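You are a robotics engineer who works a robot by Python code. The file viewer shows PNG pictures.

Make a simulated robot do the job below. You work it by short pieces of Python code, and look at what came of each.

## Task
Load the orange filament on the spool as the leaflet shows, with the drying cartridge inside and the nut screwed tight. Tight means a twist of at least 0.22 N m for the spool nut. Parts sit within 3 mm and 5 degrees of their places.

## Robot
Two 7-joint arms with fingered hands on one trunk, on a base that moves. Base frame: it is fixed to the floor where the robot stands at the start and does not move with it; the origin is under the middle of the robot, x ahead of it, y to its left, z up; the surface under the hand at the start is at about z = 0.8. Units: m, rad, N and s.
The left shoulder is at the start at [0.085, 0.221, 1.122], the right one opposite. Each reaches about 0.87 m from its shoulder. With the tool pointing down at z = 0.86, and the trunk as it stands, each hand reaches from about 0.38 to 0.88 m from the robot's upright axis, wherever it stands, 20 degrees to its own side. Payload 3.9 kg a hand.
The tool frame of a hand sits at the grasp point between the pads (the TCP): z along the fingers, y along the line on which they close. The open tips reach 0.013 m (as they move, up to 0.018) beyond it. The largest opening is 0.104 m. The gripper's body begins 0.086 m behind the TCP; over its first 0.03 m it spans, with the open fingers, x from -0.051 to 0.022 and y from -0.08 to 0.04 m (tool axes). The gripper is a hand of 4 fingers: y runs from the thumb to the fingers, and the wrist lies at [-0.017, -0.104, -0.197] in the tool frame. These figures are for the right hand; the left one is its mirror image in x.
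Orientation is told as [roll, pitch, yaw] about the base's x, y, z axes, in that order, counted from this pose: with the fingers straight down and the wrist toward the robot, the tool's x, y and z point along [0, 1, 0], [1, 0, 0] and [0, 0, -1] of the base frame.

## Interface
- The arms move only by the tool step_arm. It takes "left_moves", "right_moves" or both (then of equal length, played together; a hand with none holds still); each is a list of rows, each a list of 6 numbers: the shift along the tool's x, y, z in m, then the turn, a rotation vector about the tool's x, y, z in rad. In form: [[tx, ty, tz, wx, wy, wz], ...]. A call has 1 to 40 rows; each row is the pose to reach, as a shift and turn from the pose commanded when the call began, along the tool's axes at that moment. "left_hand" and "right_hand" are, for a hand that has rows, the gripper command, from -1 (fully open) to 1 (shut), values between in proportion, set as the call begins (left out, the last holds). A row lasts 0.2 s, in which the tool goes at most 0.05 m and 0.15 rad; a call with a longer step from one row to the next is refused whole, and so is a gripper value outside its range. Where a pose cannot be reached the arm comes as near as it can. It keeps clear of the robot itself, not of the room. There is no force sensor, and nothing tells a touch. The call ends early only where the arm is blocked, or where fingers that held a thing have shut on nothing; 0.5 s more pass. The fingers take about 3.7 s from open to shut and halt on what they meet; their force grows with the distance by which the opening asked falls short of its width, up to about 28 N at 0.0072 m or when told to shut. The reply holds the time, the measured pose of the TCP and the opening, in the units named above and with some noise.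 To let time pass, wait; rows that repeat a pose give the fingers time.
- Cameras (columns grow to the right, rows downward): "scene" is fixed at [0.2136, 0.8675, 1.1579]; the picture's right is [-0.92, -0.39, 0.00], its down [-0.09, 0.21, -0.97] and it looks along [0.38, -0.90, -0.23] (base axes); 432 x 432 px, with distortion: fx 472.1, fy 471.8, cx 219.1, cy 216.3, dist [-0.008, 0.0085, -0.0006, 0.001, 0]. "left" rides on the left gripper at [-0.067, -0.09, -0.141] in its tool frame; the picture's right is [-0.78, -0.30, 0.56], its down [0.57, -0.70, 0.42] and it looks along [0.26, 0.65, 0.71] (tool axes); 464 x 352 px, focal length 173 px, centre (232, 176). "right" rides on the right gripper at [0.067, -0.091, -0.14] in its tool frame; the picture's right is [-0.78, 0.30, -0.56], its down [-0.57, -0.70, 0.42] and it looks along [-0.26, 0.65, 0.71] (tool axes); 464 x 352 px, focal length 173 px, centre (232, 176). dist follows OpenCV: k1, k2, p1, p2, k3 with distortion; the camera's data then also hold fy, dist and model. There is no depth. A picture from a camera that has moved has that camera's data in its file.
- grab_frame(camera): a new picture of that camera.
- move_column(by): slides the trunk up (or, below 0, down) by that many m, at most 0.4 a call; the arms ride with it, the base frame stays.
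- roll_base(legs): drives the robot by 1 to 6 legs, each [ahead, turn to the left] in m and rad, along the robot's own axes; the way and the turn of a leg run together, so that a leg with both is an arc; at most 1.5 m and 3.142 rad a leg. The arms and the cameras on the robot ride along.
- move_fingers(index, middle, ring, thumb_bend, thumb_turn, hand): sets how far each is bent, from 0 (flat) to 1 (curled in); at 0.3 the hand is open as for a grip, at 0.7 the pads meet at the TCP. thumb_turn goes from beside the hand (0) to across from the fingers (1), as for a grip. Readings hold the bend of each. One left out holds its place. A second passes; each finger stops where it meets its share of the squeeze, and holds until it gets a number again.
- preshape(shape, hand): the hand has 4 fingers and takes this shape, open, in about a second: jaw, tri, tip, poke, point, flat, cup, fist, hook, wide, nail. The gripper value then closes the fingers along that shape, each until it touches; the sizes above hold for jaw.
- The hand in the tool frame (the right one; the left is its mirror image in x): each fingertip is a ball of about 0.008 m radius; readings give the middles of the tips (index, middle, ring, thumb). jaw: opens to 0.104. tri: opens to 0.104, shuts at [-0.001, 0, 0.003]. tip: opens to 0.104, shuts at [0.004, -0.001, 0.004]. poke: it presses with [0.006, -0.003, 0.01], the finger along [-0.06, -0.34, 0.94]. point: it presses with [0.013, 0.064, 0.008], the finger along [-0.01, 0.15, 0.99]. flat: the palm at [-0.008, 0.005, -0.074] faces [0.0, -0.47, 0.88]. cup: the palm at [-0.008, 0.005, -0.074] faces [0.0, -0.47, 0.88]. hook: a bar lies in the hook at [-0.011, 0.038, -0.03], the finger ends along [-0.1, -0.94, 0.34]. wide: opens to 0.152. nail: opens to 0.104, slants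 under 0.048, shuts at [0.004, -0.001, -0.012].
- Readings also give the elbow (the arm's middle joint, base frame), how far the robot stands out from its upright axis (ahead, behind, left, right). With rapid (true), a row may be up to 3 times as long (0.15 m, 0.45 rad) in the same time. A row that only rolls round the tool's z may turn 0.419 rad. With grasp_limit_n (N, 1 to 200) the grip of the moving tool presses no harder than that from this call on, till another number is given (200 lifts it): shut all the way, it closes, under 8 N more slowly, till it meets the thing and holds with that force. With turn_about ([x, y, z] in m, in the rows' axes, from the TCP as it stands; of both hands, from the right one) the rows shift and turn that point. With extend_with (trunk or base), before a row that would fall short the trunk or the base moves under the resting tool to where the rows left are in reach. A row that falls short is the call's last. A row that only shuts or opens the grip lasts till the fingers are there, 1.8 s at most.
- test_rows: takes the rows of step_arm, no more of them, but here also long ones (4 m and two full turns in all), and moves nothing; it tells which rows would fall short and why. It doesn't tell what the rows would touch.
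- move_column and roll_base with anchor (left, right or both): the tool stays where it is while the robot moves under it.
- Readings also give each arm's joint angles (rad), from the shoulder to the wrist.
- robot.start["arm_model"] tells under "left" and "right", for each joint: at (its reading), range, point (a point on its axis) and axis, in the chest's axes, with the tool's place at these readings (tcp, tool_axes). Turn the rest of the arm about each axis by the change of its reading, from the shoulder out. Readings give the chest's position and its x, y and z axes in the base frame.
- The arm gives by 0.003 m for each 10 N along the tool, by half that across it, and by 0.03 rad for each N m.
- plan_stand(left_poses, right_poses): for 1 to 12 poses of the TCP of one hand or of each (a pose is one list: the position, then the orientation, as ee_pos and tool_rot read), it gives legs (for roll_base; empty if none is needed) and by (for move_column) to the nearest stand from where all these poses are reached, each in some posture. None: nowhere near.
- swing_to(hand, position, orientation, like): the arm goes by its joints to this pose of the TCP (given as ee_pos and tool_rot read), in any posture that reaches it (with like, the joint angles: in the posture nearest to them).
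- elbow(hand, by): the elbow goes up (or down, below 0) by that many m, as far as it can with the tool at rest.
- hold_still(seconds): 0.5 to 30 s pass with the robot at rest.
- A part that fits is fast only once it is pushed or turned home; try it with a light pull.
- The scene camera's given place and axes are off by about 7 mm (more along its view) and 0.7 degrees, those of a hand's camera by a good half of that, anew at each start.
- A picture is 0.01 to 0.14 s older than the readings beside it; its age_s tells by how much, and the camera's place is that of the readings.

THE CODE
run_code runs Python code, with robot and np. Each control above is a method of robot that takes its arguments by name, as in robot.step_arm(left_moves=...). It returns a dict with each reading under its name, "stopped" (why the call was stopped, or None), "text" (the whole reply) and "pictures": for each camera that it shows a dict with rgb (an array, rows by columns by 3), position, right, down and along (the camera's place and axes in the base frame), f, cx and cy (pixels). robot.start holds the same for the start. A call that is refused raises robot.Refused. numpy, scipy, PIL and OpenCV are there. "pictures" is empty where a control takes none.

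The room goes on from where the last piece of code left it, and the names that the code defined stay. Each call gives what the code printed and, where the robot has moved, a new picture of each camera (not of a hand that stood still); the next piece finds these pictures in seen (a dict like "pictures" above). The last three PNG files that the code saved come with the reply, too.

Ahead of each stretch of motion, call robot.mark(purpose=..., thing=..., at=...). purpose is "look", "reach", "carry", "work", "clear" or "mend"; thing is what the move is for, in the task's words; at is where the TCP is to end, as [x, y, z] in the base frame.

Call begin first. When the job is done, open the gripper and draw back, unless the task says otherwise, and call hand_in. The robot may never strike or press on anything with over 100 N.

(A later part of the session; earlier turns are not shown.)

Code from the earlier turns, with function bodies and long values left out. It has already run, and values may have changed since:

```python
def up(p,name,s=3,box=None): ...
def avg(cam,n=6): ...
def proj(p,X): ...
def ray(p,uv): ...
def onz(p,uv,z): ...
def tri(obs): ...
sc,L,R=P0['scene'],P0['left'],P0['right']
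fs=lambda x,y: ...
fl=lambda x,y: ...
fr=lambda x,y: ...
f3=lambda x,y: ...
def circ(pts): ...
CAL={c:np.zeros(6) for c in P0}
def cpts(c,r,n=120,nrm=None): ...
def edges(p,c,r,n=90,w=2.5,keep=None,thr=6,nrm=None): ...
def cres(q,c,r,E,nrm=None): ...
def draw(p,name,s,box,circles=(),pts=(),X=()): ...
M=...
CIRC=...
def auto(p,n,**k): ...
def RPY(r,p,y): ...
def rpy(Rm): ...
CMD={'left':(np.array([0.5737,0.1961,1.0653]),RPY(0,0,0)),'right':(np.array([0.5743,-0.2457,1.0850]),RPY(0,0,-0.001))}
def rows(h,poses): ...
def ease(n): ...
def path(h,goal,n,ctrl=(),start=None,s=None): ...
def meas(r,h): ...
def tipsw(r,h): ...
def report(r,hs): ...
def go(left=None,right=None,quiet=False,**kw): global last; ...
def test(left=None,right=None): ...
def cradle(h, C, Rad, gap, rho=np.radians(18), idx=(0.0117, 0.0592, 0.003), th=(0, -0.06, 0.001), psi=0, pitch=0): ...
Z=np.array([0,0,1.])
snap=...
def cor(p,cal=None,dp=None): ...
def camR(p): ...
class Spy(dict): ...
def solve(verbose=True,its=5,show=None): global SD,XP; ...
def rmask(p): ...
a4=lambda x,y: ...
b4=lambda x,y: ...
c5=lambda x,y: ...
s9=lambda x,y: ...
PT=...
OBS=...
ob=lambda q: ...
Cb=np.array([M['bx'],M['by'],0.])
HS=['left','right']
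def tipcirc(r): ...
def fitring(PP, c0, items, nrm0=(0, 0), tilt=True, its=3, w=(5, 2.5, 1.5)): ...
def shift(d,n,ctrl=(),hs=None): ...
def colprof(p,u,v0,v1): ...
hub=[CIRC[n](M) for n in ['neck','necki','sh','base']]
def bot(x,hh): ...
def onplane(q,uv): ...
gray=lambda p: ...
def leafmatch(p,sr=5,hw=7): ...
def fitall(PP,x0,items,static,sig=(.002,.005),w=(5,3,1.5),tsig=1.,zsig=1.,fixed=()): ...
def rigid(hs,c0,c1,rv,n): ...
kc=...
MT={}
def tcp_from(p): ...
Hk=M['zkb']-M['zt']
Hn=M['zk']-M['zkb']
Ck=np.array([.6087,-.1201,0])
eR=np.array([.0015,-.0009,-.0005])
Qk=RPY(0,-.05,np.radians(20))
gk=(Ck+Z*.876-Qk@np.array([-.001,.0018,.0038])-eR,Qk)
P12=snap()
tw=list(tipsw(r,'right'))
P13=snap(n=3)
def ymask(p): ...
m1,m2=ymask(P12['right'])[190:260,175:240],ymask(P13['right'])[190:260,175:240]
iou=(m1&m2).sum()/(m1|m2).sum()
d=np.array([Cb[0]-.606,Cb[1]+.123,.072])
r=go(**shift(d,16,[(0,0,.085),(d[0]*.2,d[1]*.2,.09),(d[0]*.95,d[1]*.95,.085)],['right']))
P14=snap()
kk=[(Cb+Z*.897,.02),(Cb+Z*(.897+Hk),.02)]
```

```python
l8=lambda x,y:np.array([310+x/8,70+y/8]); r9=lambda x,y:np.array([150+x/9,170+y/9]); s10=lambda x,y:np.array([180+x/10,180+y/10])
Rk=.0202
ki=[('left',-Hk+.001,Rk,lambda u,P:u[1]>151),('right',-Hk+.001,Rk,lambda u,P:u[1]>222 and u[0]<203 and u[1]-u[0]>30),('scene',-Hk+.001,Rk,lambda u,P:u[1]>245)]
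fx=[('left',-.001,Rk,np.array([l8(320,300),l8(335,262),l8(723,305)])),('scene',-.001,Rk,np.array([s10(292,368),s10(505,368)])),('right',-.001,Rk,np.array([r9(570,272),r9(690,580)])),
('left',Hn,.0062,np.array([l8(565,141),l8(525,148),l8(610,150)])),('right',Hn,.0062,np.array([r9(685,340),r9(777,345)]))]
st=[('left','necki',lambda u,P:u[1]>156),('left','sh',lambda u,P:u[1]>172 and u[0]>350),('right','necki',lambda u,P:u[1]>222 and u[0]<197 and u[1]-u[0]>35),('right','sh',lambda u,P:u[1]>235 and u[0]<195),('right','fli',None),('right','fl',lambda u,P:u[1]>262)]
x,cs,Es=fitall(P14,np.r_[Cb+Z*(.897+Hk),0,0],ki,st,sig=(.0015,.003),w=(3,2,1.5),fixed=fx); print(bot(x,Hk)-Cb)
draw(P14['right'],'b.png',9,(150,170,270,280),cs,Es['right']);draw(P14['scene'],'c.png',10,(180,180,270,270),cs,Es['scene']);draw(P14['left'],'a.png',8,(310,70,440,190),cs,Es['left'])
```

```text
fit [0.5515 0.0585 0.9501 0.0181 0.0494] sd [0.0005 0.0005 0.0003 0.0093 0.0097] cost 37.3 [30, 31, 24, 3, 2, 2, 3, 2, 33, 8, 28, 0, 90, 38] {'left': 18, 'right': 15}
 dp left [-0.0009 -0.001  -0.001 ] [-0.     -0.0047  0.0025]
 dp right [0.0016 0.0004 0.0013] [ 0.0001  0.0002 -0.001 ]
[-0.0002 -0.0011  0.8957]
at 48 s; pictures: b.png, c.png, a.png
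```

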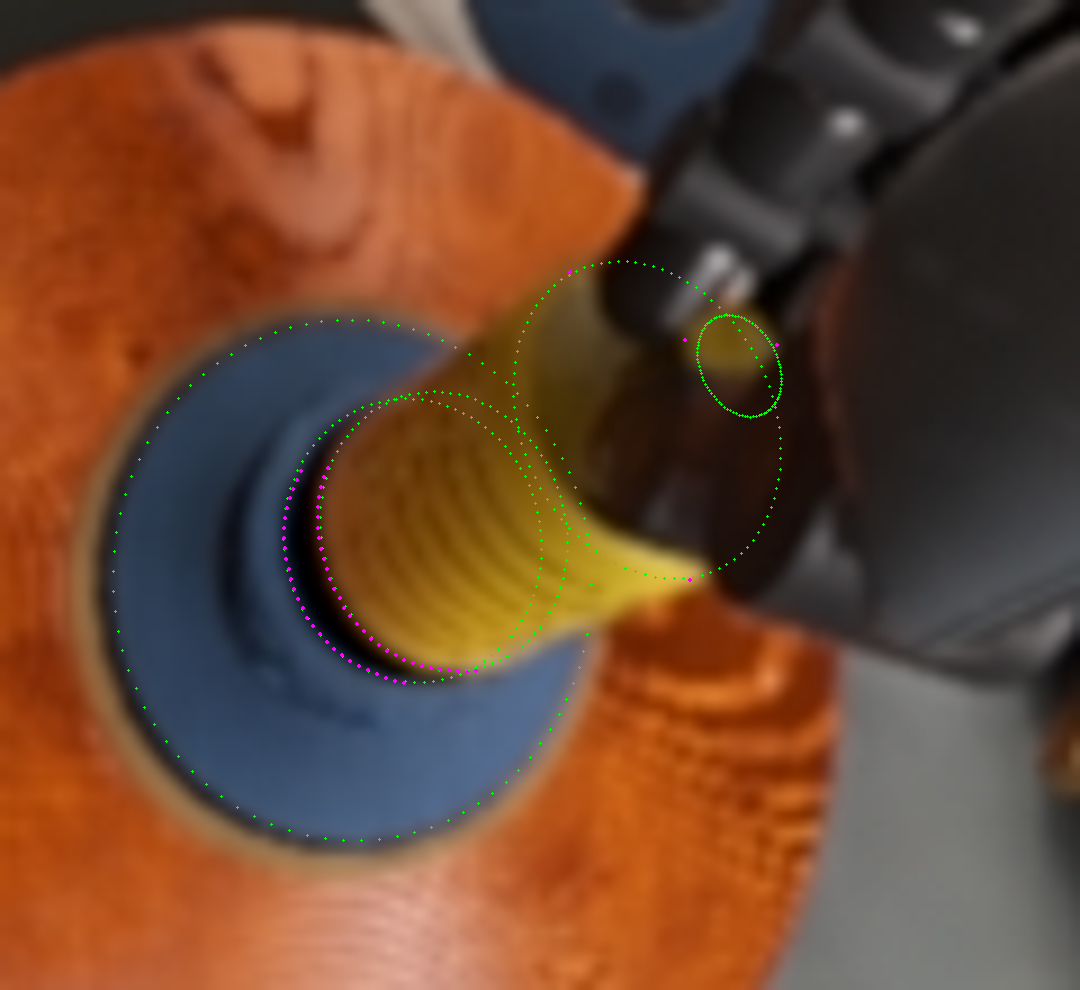

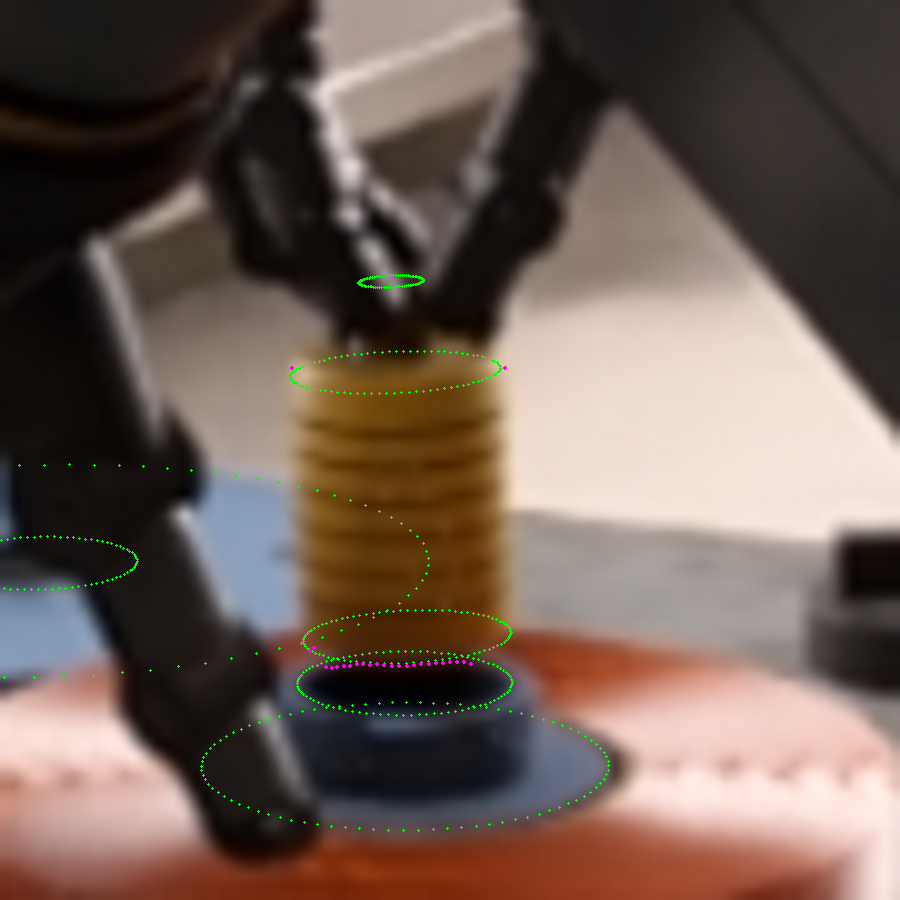

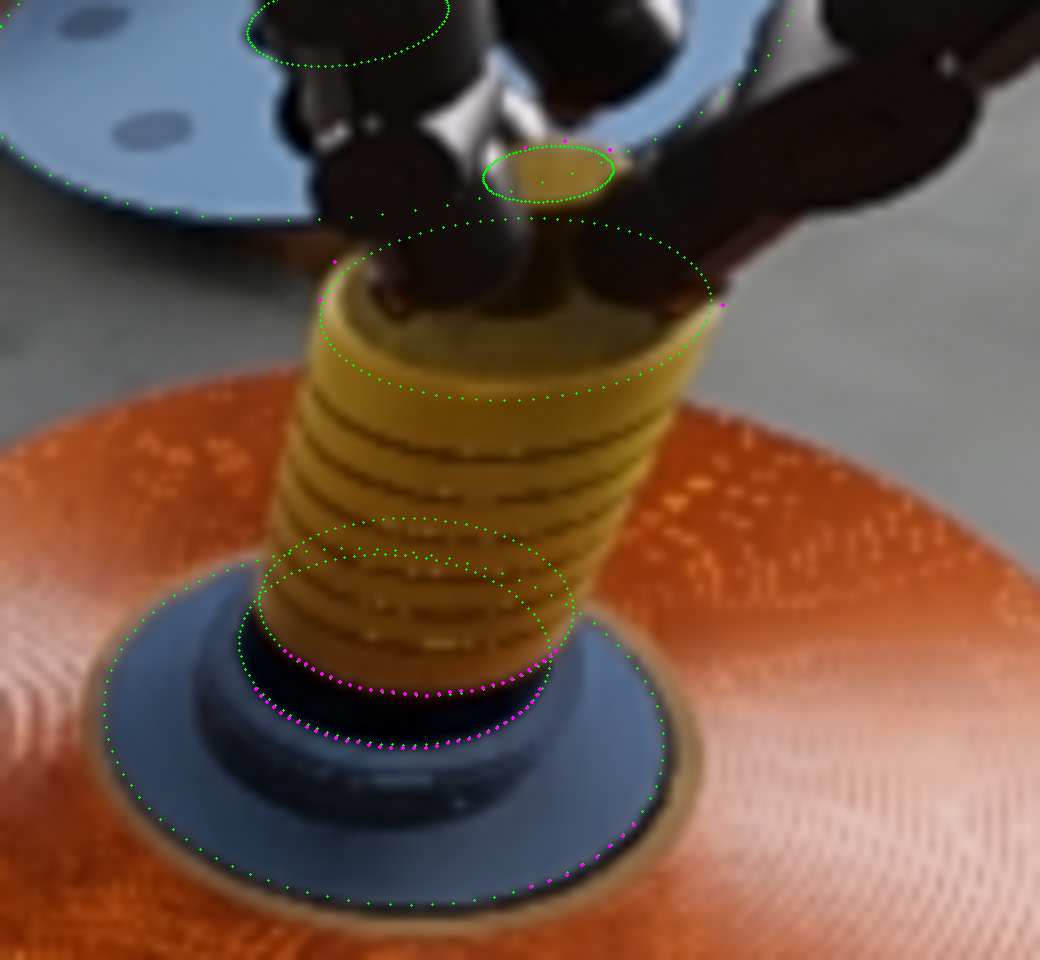

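```python
b0=Cb+np.array([0,-.001,.896])
a=rigid(['right'],b0,Cb+Z*.891,[-.02,-.025,0],3)['right']
a+=path('right',(a[-1][0]-Z*.010,a[-1][1]),4,start=a[-1],s=[.25,.5,.8,1])
r=go(right=a)
P15=snap(n=3)
kk=[(Cb+Z*.881,.02),(Cb+Z*(.881+Hk),.02),(Cb+Z*(.881+Hk+Hn),.0062)]
draw(P15['right'],'b.png',7,(150,170,270,280),kk+hub);draw(P15['scene'],'c.png',8,(180,180,270,270),kk+hub);draw(P15['left'],'a.png',7,(310,70,440,190),kk+hub)
```

```text
t 49.9 stopped None chest [0.0009, -0.0011, 1.115]
right pos [0.5472 0.0669 0.9522] err mm [ 1.  -0.2  0.2] rot err [ 0.0032  0.004  -0.0004] w 0.005 bend [0.7, 0.67, 0.71, 0.67, 1.0]
   tips [[0.0072, 0.0064, 0.004], [-0.0114, 0.0107, 0.0036], [-0.0298, 0.0038, 0.0003], [-0.0002, -0.0117, 0.0028]] q [1.246, 0.682, -1.155, 2.026, 0.749, -1.417, 1.22] elbow [0.3581, -0.319, 1.0804]
at 50 s; pictures: scene, right, b.png, c.png, a.png
```

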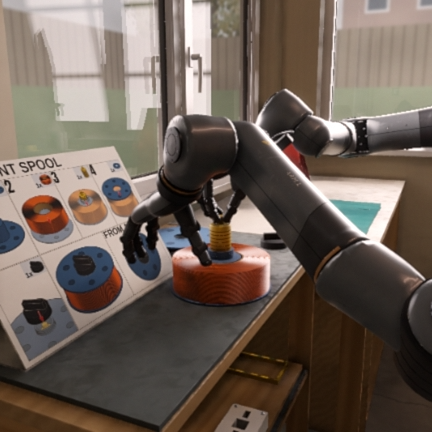

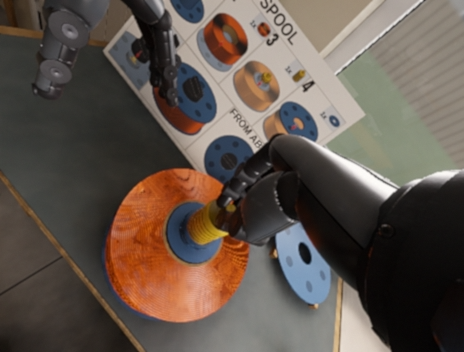

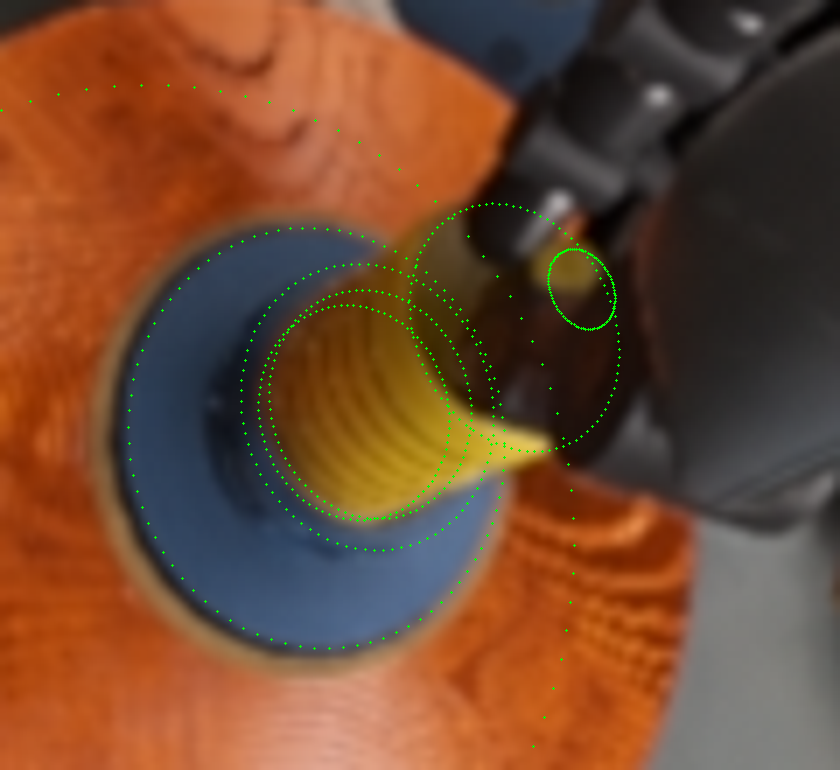

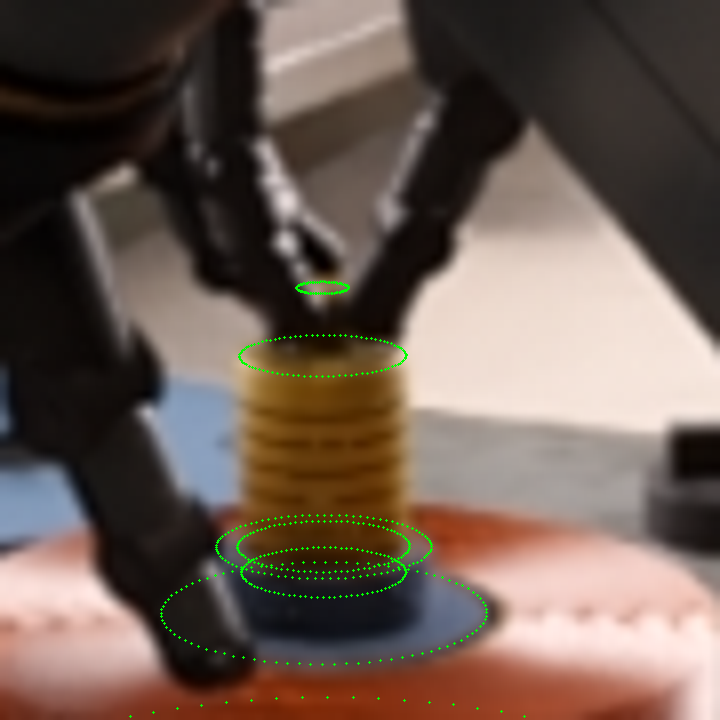

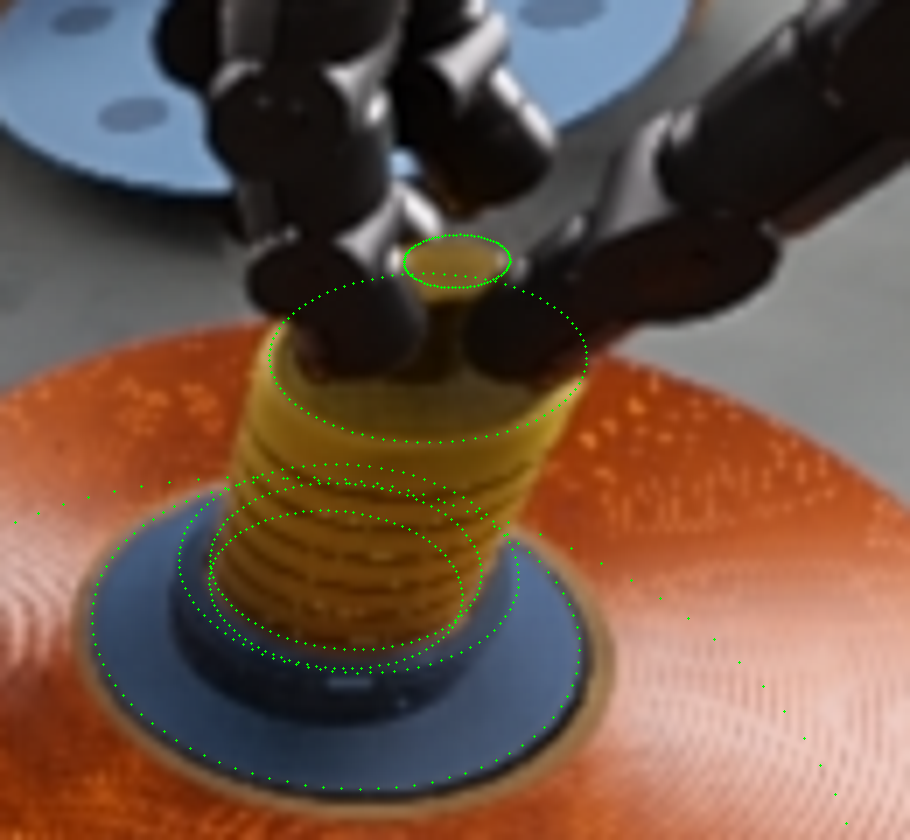

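```python
r=go(**shift(np.array([.0003,-.001,-.0535]),9,hs=['right']))
P16=snap(n=2)
robot.mark(purpose='clear',thing='drying cartridge',at=[float(v) for v in CMD['right'][0]+Z*.03])
p,Q=CMD['right']
r=go(right=[(p+Z*z,Q) for z in (0,.0005,.002,.008,.02,.03)],right_hand=.55)
P17=snap(n=3)
kk=[(Cb+Z*(M['zb']+Hk+Hn),.0062),(Cb+Z*(M['zb']+Hk),.0062)]
draw(P16['left'],'c.png',6,(310,70,440,190),kk+hub);draw(P17['left'],'a.png',7,(310,70,440,190),kk+hub);draw(P17['right'],'b.png',7,(150,170,270,280),kk+hub)
```

```text
t 52.1 stopped None chest [0.0013, -0.0004, 1.1157]
right pos [0.5474 0.0656 0.899 ] err mm [ 0.9 -0.5  0.5] rot err [ 0.0032  0.004  -0.0004] w 0.0051 bend [0.7, 0.67, 0.71, 0.67, 1.0]
   tips [[0.0072, 0.0064, 0.004], [-0.0114, 0.0107, 0.0036], [-0.0298, 0.0038, 0.0003], [-0.0002, -0.0117, 0.0019]] q [1.176, 0.667, -1.244, 1.998, 0.632, -1.342, 1.255] elbow [0.3524, -0.3223, 1.0555]
t 54.6 stopped None chest [0.0011, -0.0003, 1.1157]
right pos [0.5474 0.0654 0.9295] err mm [ 0.9 -0.7  1. ] rot err [-0.0024  0.0019  0.0002] w 0.023 bend [0.61, 0.61, 0.62, 0.61, 1.0]
   tips [[0.0088, 0.0196, 0.0034], [-0.0114, 0.0191, 0.0033], [-0.0312, 0.0191, -0.001], [0.0008, -0.0209, 0.0022]] q [1.213, 0.675, -1.194, 2.021, 0.695, -1.393, 1.23] elbow [0.3555, -0.3213, 1.0707]
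at 55 s; pictures: scene, right, c.png, a.png, b.png
```

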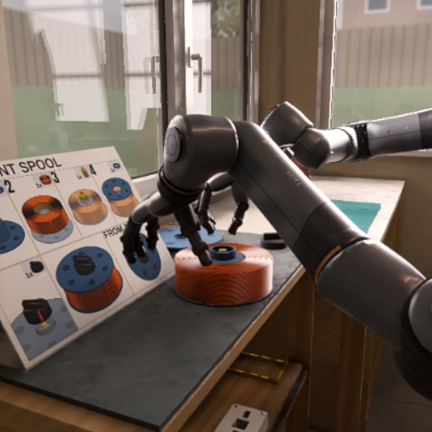

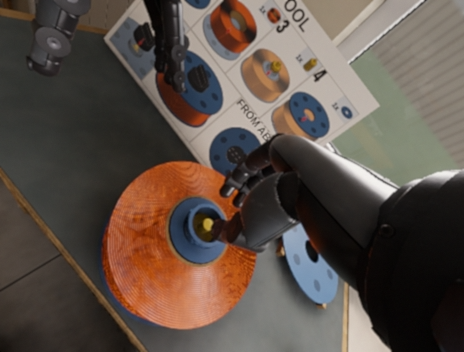

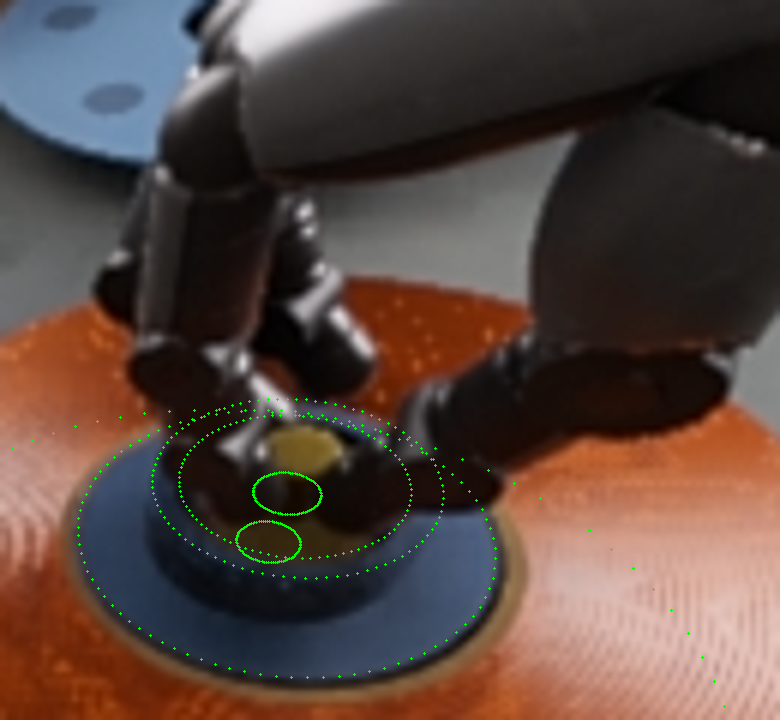

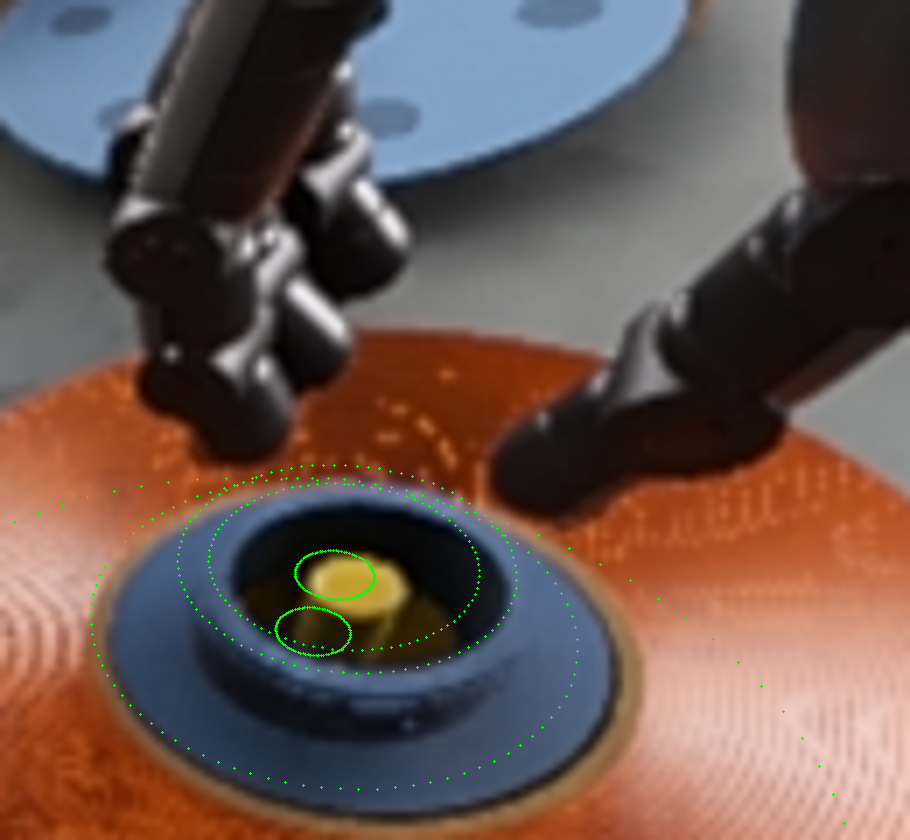

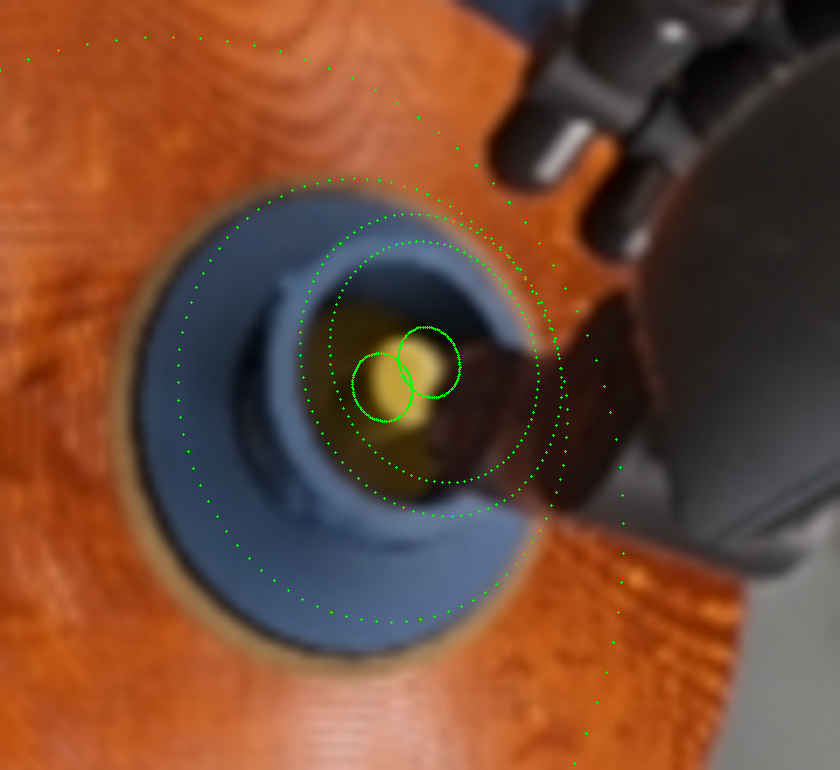

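```python
si=[('left',0,M['rni'],None),('right',0,M['rni'],lambda u,P:u[0]<212 or u[1]<216),('left',M['zs']-M['zn'],M['rs'],lambda u,P:u[1]>175),('right',M['zs']-M['zn'],M['rs'],lambda u,P:u[1]>235 and u[0]<205),('scene',M['zb']-M['zn'],M['rb'],lambda u,P:P[1]>.09),('scene',0,M['rni'],None)]
st=[('right','fl',lambda u,P:u[1]>262),('left','fl',lambda u,P:u[0]<322)]
x,cs,Es=fitall(P17,np.r_[Cb+[-.005,.001,M['zn']],0,0],si,st,sig=(.0015,.003),w=(3,2,1.2),tsig=1e-4,zsig=.0003)
print(tri([(cor(P17['left']),np.array([310+357/7,70+583/7])),(cor(P17['right']),np.array([150+408/7,170+380/7]))]),'expected',M['zb']+Hk+Hn)
draw(P17['left'],'a.png',7,(310,70,440,190),cs,Es['left']);draw(P17['right'],'b.png',7,(150,170,270,280),cs,Es['right']);draw(P17['scene'],'c.png',9,(170,220,290,315),cs,Es['scene'])
```

```text
fit [0.5415 0.0616 0.8882 0.     0.    ] sd [0.0002 0.0004 0.0002 0.0001 0.0001] cost 52.0 [65, 45, 29, 20, 26, 80, 34, 23] {'left': 17, 'right': 13}
 dp left [-0.0005 -0.0011  0.0003] [-0.     -0.0008  0.0027]
 dp right [ 0.0009  0.0009 -0.0005] [-0.0028 -0.0034 -0.0043]
(array([0.5435, 0.0615, 0.8873]), [array([0.2, 0.5]), array([ 0.5, -0.3])]) expected 0.8843530702263412
at 55 s; pictures: a.png, b.png, c.png
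```

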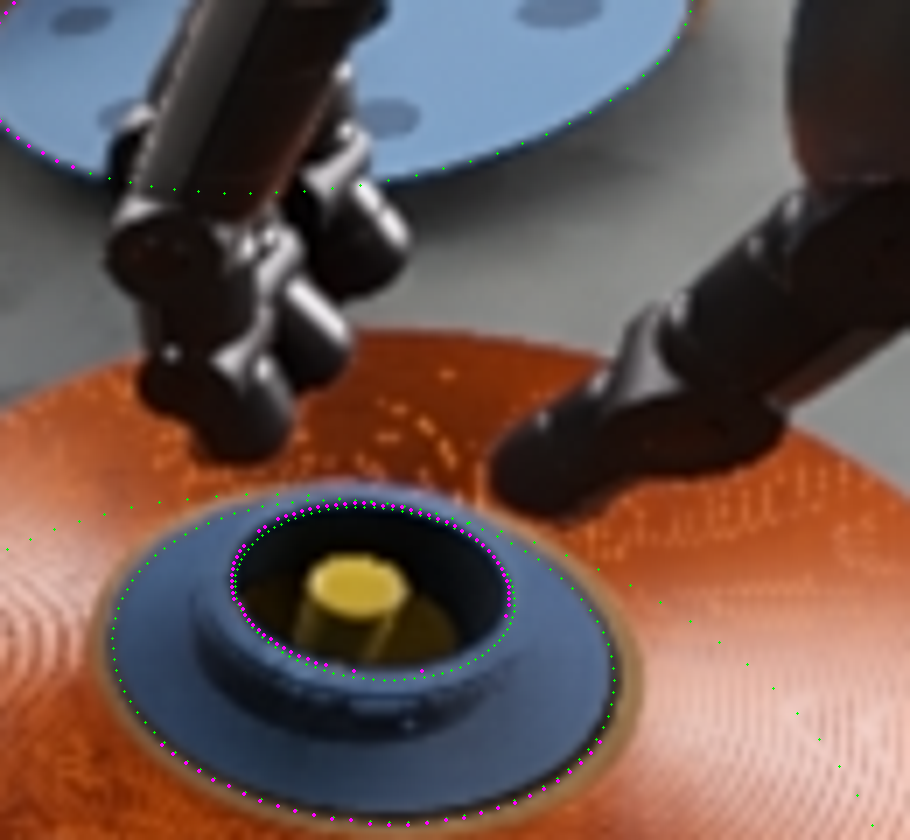

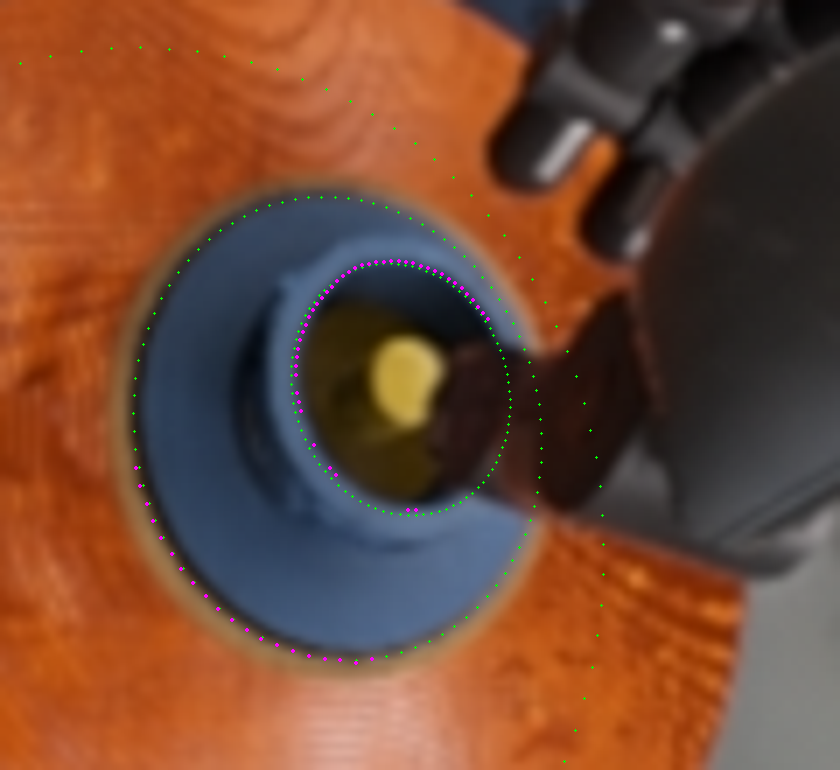

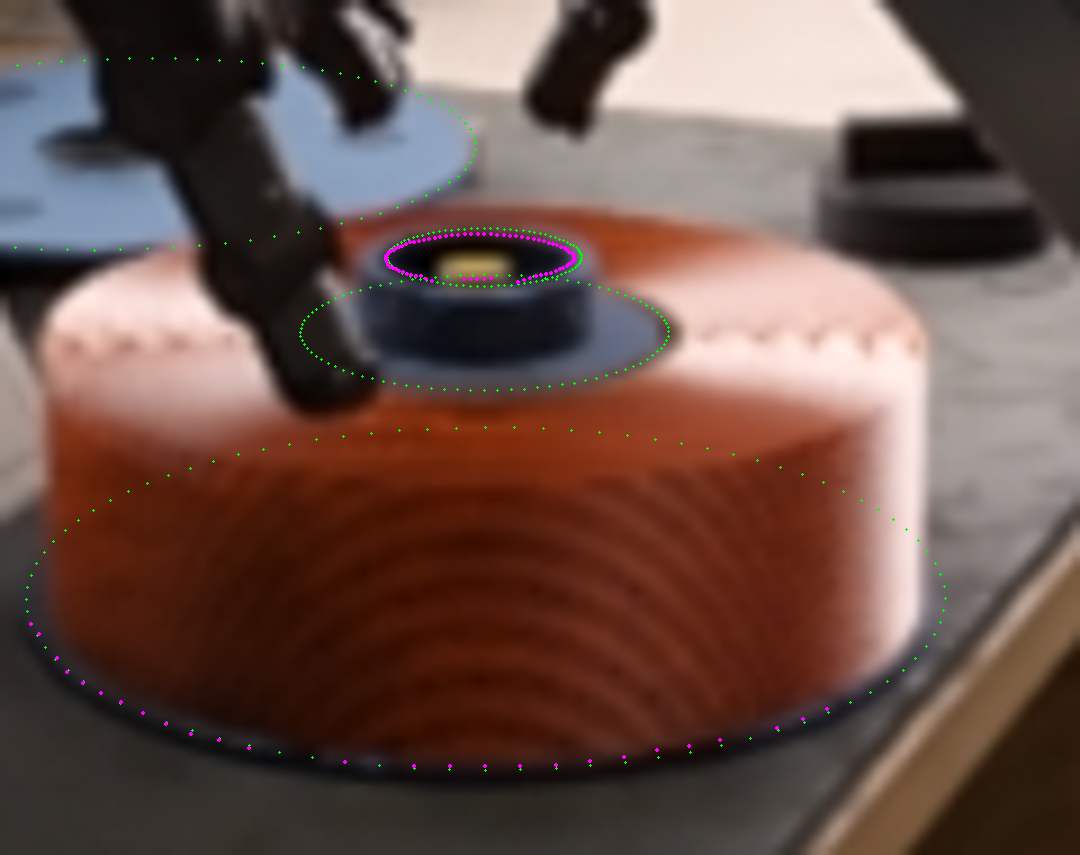

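```python
M['bx'],M['by']=.5422,.0615; Cb=np.array([M['bx'],M['by'],0]); hub=[CIRC[n](M) for n in ['neck','necki','sh','base']]
Cf=np.array([M['fx'],M['fy'],0.]); print(Cf,M['zf'],[onz(cor(R),fr(*q),0.826)-Cf for q in [(362,362),(585,150),(828,333),(680,570)]])
kw=dict(rho=np.radians(12),idx=(.0112,.0513,.0045),th=(0,-.052,.003))
gl=cradle('left',Cf+Z*.862,.1,.007,**kw); gr=cradle('right',Cf+Z*.862,.1,.007,**kw)
pl=path('left',gl,22,ctrl=[[.555,.05,.975],[.555,-.12,.96],[.66,-.09,.92],[.745,-.07,.90]])
pr=path('right',gr,22,ctrl=[[.55,-.2,.96],[.58,-.33,.94],[.67,-.31,.91],[.745,-.285,.90]])
for (a,Qa),(b,Qb) in list(zip(pl,pr))[::2]: print(a,b,'cam sep',round(np.linalg.norm(a+Qa@MT['left'][0]-b-Qb@MT['right'][0]),3))
t=test(pl,pr)
if t['text'].startswith('every row'):
    robot.mark(purpose='reach',thing='spool top flange',at=[float(v) for v in cradle('right',Cf+Z*.826,.1,0,**kw)[0]])
    r=go(pl,pr,left_hand=-.7,right_hand=-.7,grasp_limit_n=200)
    P18=snap(); fc=[CIRC[n](M) for n in ['fl','fli']]; tw=list(tipsw(r,'right'))+list(tipsw(r,'left'))
    draw(P18['left'],'a.png',4,(180,80,464,320),fc,X=tw);draw(P18['right'],'b.png',4,(0,80,284,320),fc,X=tw)
```

```text
[ 0.7481 -0.1743  0.    ] 0.8294148868357222 [array([-0.0711,  0.0739,  0.826 ]), array([0.0793, 0.0689, 0.826 ]), array([ 0.0744, -0.074 ,  0.826 ]), array([-0.076 , -0.0693,  0.826 ])]
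[0.555  0.2343 0.9313] [0.5466 0.0581 0.9295] cam sep 0.145
[0.5551 0.1926 0.9399] [0.5481 0.0021 0.9352] cam sep 0.156
[0.5571 0.1221 0.95  ] [ 0.554  -0.0852  0.9412] cam sep 0.167
[0.5658 0.0429 0.9544] [ 0.5688 -0.1748  0.9422] cam sep 0.169
[ 0.5876 -0.0234  0.9495] [ 0.5957 -0.2438  0.9361] cam sep 0.164
[ 0.6235 -0.0633  0.9365] [ 0.6334 -0.2825  0.9248] cam sep 0.154
[ 0.667  -0.0775  0.9194] [ 0.675  -0.295   0.9112] cam sep 0.144
[ 0.7067 -0.0763  0.9017] [ 0.7111 -0.2928  0.8974] cam sep 0.136
[ 0.7332 -0.0712  0.8859] [ 0.7348 -0.2871  0.8844] cam sep 0.13
[ 0.745  -0.0677  0.8731] [ 0.7453 -0.2835  0.8729] cam sep 0.126
[ 0.7476 -0.0665  0.8656] [ 0.7476 -0.2824  0.8656] cam sep 0.124
every row is in reach
left fingertips at the last pose, as now bent (base frame): [[0.806, -0.072, 0.864], [0.806, -0.05, 0.858], [0.804, -0.026, 0.857], [0.688, -0.073, 0.864]]
right fingertips at the last pose, as now bent (base frame): [[0.769, -0.275, 0.863], [0.766, -0.295, 0.858], [0.764, -0.315, 0.858], [0.727, -0.28, 0.862]]
t 59.5 stopped None chest [0.0013, -0.0005, 1.1157]
left pos [ 0.7488 -0.0666  0.8645] err mm [ 1.1 -0.2 -0. ] rot err [ 0.0005 -0.0009 -0.0006] w 0.0906 bend [0.36, 0.36, 0.36, 0.36, 0.98]
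   tips [[-0.0111, 0.0479, 0.0059], [0.0116, 0.0519, 0.005], [0.0338, 0.0518, 0.0], [0.0009, -0.0536, 0.0034]] q [1.176, 0.168, -0.904, 0.956, 0.541, -1.129, 1.143] elbow [0.3543, 0.1886, 1.0222]
right pos [ 0.7493 -0.2835  0.864 ] err mm [ 1.6 -1.2 -0.5] rot err [-0.0025 -0.0007  0.0036] w 0.0908 bend [0.36, 0.36, 0.36, 0.34, 0.98]
   tips [[0.012, 0.051, 0.0047], [-0.0108, 0.0526, 0.0036], [-0.0342, 0.0521, -0.0004], [-0.0003, -0.0532, 0.0031]] q [1.019, 1.007, -1.018, 1.34, 1.115, -0.862, 0.789] elbow [0.2981, -0.4136, 1.0663]
at 59 s; pictures: scene, right, left, a.png, b.png
```

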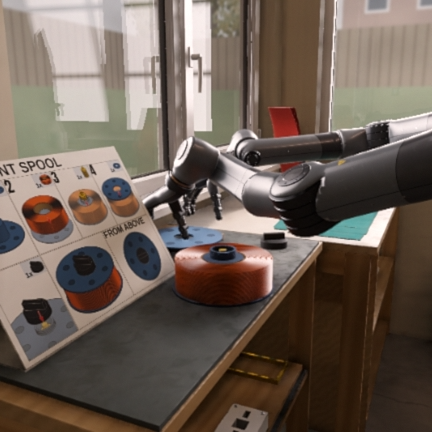

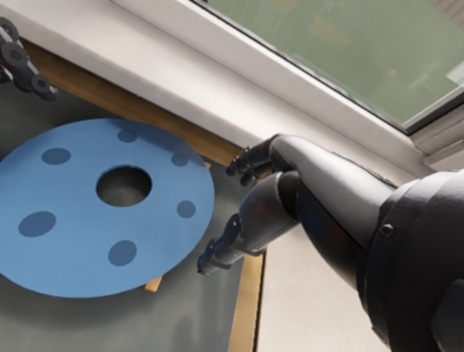

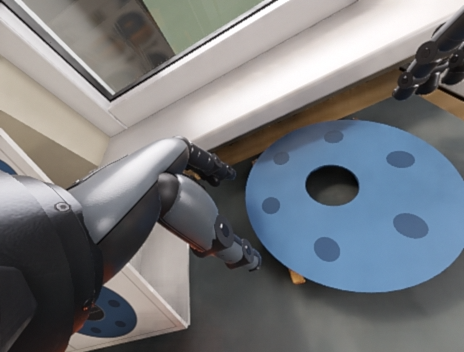

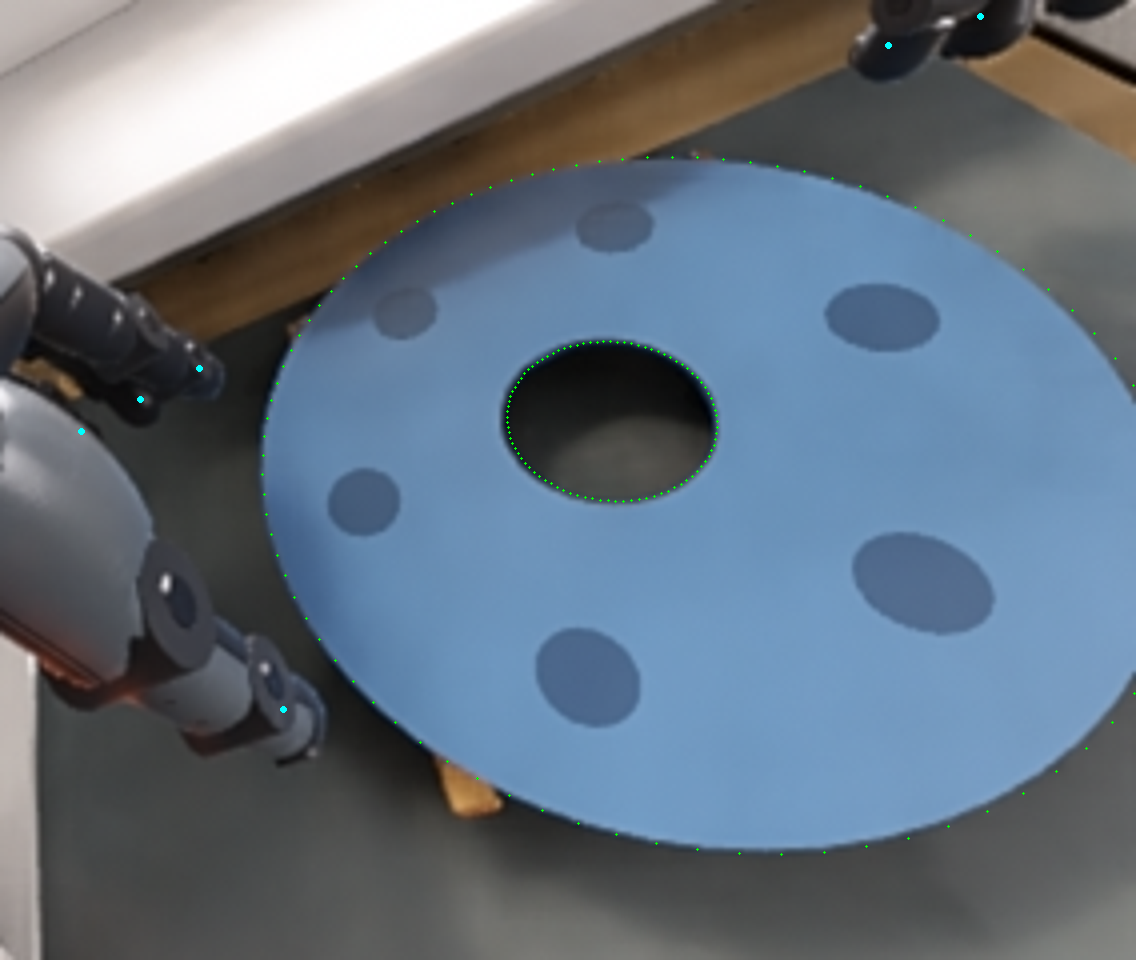

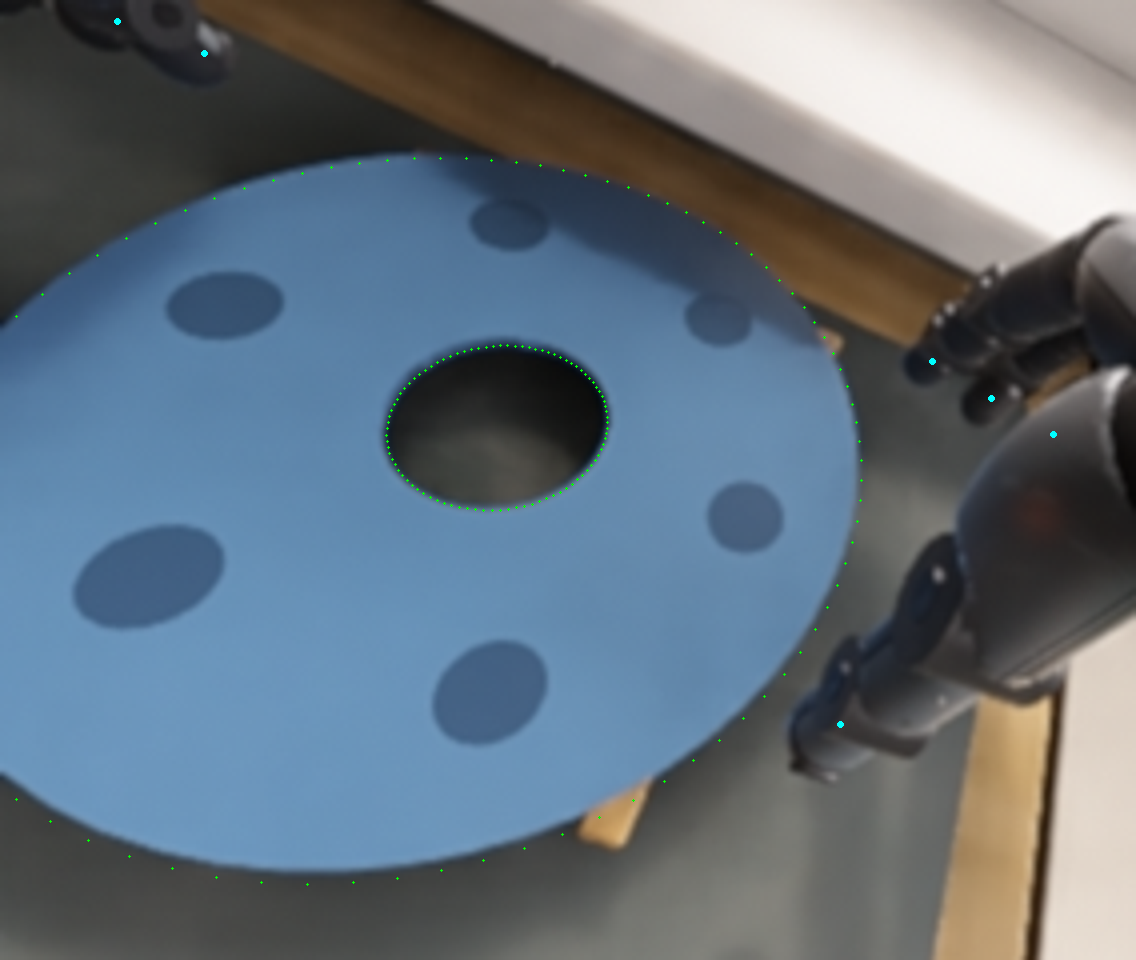

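```python
r18=r; L18,R18=P18['left'],P18['right']
newb=np.array([M['bx'],M['by']]); oldb=np.array([.5490,.0606]); M['bx'],M['by']=oldb; Mold=dict(M); CALold={k:v.copy() for k,v in CAL.items()}
la=lambda x,y:np.array([180+x/4,80+y/4]); ra=lambda x,y:np.array([x/4,80+y/4])
dl=[la(*u) for u in [(588,677),(364,502),(405,313),(614,227),(882,317),(923,583)]]; dr=[ra(*u) for u in [(148,577),(225,305),(510,224),(718,320),(745,517),(490,692)]]
for o,X in zip(PT,XP):
    if X[1]<-.05 and abs(np.linalg.norm(X[:2]-Cf[:2])-.07)<.005 and X[2]<.84:
        for p,dd in ((L18,dl),(R18,dr)):
            u=proj(cor(p),X)[0]; o.append((p,min(dd,key=lambda v:np.linalg.norm(v-u))))
n_fix=len(OBS); solve(False)
auto(L18,'fl',w=2);auto(R18,'fl',w=2);auto(L18,'fli',w=2,keep=lambda u,P:u[1]>186);auto(R18,'fli',w=2,keep=lambda u,P:u[1]>188)
solve()
for h in HS: print(h,'tcp',tcp_from(P18[h])[0]-CMD[h][0],rpy(tcp_from(P18[h])[1])-rpy(CMD[h][1]))
Cf=np.array([M['fx'],M['fy'],0.])
print([onz(cor(L18),la(*q),.826)-Cf for q in [(452,817),(503,808),(436,760)]],[onz(cor(R18),ra(*q),.826)-Cf for q in [(622,850),(580,837),(652,783),(844,338)]])
fc=[CIRC[n](M) for n in ['fl','fli']]
draw(L18,'a.png',10,(295,155,375,215),fc+[(Cf+Z*(M['zf']-.003),M['rfi'])]);draw(P18['scene'],'c.png',8,(130,180,300,280),fc,X=tw)
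```

```text
bad []
scene [-0.0007 -0.0014 -0.0049 -0.0038  0.007   0.0063] [0.0014 0.0014 0.0016 0.0015 0.0015 0.0022]
left [ 0.0024 -0.0021 -0.0085 -0.0114 -0.005   0.0068] [0.0007 0.0007 0.0007 0.0019 0.002  0.0018]
right [ 0.0042  0.0007 -0.0026 -0.0059  0.0007  0.0031] [0.0008 0.0007 0.0007 0.0021 0.002  0.0017]
 dp right [-0.      0.0002  0.0001 -0.0006  0.0003 -0.0007]
 dp left [-0.     -0.0001 -0.     -0.0001  0.0001 -0.0001]
 dp right [ 0.0002  0.0002 -0.0002 -0.0011  0.0005 -0.0007]
 dp left [-0.0002  0.0001 -0.0004 -0.0007  0.0007 -0.0008]
bx=0.5490(0.6) by=0.0606(0.6) zb=0.8133(0.7) rb=0.1001(0.2) zs=0.8710(0.9) rs=0.0397(0.3) zn=0.8876(0.6) rn=0.0261(0.3) rni=0.0209(0.1) cx=0.5540(0.5) cy=0.2796(0.4) zc=0.8669(0.6) rc=0.0954(0.3) rci=0.0405(0.2) zt=0.8103(0.7) fx=0.7486(0.8) fy=-0.1739(0.7) zf=0.8292(0.8) rf=0.1001(0.3) rfi=0.0257(0.1) kx=0.6087(0.7) ky=-0.1195(0.7) zk=0.8812(0.9) rk=0.0066(0.3) zkb=0.8645(1.1) rkb=0.0206(0.2) nx=0.5269(0.9) ny=-0.2368(1.0) znut=0.8266(1.3) rnut=0.0332(0.3) rco=0.0438(0.2)
left tcp [-0.0008  0.0012 -0.001 ] [ 0.0005 -0.0009  0.0007]
right tcp [ 0.001   0.0003 -0.0005] [-0.0023 -0.0017  0.0037]
[array([-0.0779,  0.0779,  0.826 ]), array([-0.079 ,  0.0663,  0.826 ]), array([-0.0661,  0.0768,  0.826 ])] [array([-0.0821, -0.0729,  0.826 ]), array([-0.0818, -0.0636,  0.826 ]), array([-0.0688, -0.0735,  0.826 ]), array([ 0.0774, -0.0775,  0.826 ])]
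at 59 s; pictures: a.png, c.png
```

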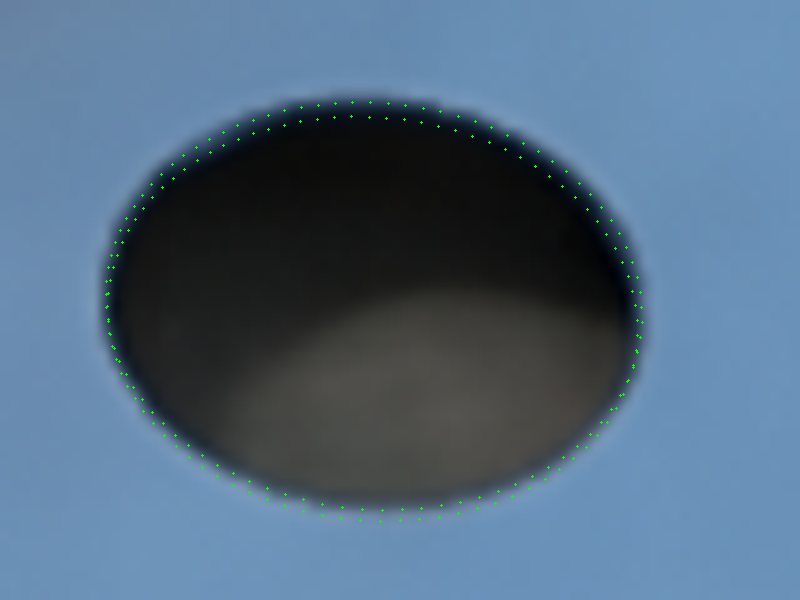

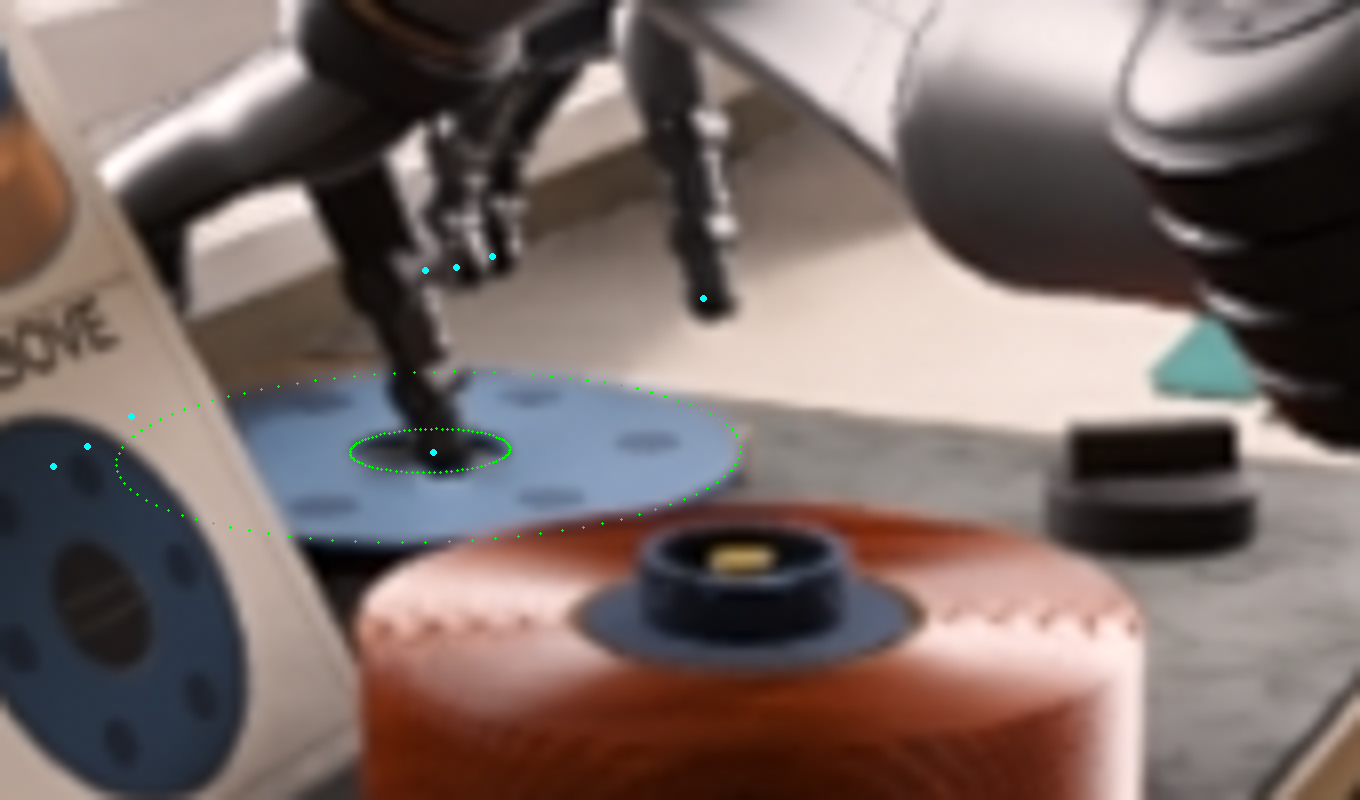

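```python
M['bx'],M['by']=newb
KW={'left':dict(rho=np.radians(12),idx=(.0111,.0487,.0055),th=(-.0004,-.0533,.003)),'right':dict(rho=np.radians(12),idx=(.0116,.051,.0047),th=(-.0003,-.0532,.003))}
ER={'left':np.array([0,.0005,0]),'right':np.array([.0013,-.0004,0])}; zf=.8274
pp={}
for h in HS:
    cr=lambda gap:cradle(h,Cf+Z*zf-ER[h],.1,gap,**KW[h])
    a=path(h,cr(.004),6,ctrl=[cr(.007)[0]+Z*.008]); pp[h]=a+path(h,cr(-.005),5,start=a[-1])
r=go(**pp); tipcirc(r)
P19=snap(n=3); tw=list(tipsw(r,'right'))+list(tipsw(r,'left'))
draw(P19['left'],'a.png',4,(180,80,464,320),fc,X=tw);draw(P19['right'],'b.png',4,(0,80,284,320),fc,X=tw);draw(P19['scene'],'c.png',10,(130,200,250,280),fc,X=tw)
```

```text
t 62.2 stopped None chest [0.001, -0.0004, 1.1157]
left pos [ 0.7501 -0.0763  0.8302] err mm [-0.1  1.7 -0.2] rot err [0.0012 0.0022 0.0031] w 0.088 bend [0.35, 0.38, 0.37, 0.36, 1.0]
   tips [[-0.0115, 0.0523, 0.0046], [0.0115, 0.049, 0.0043], [0.0334, 0.0503, -0.0001], [0.002, -0.0485, 0.0041]] q [1.175, 0.098, -0.934, 0.831, 0.52, -1.045, 1.157] elbow [0.3521, 0.166, 1.018]
right pos [ 0.7473 -0.2725  0.8303] err mm [-0.4 -3.2  0.3] rot err [ 0.0017  0.0008 -0.0034] w 0.0895 bend [0.37, 0.38, 0.4, 0.35, 0.99]
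   tips [[0.0116, 0.051, 0.0038], [-0.0107, 0.0494, 0.0041], [-0.034, 0.0468, 0.0], [-0.001, -0.0472, 0.0052]] q [0.979, 0.958, -1.033, 1.314, 1.051, -0.82, 0.836] elbow [0.2976, -0.4081, 1.0524]
tip circle (array([ 0.7505, -0.1737]), np.float64(0.10526158284168086), array([ 0.0004, -0.0004, -0.0005,  0.0004])) [0.828  0.8259 0.829  0.8251]
at 62 s; pictures: scene, right, left, a.png, b.png, c.png
```

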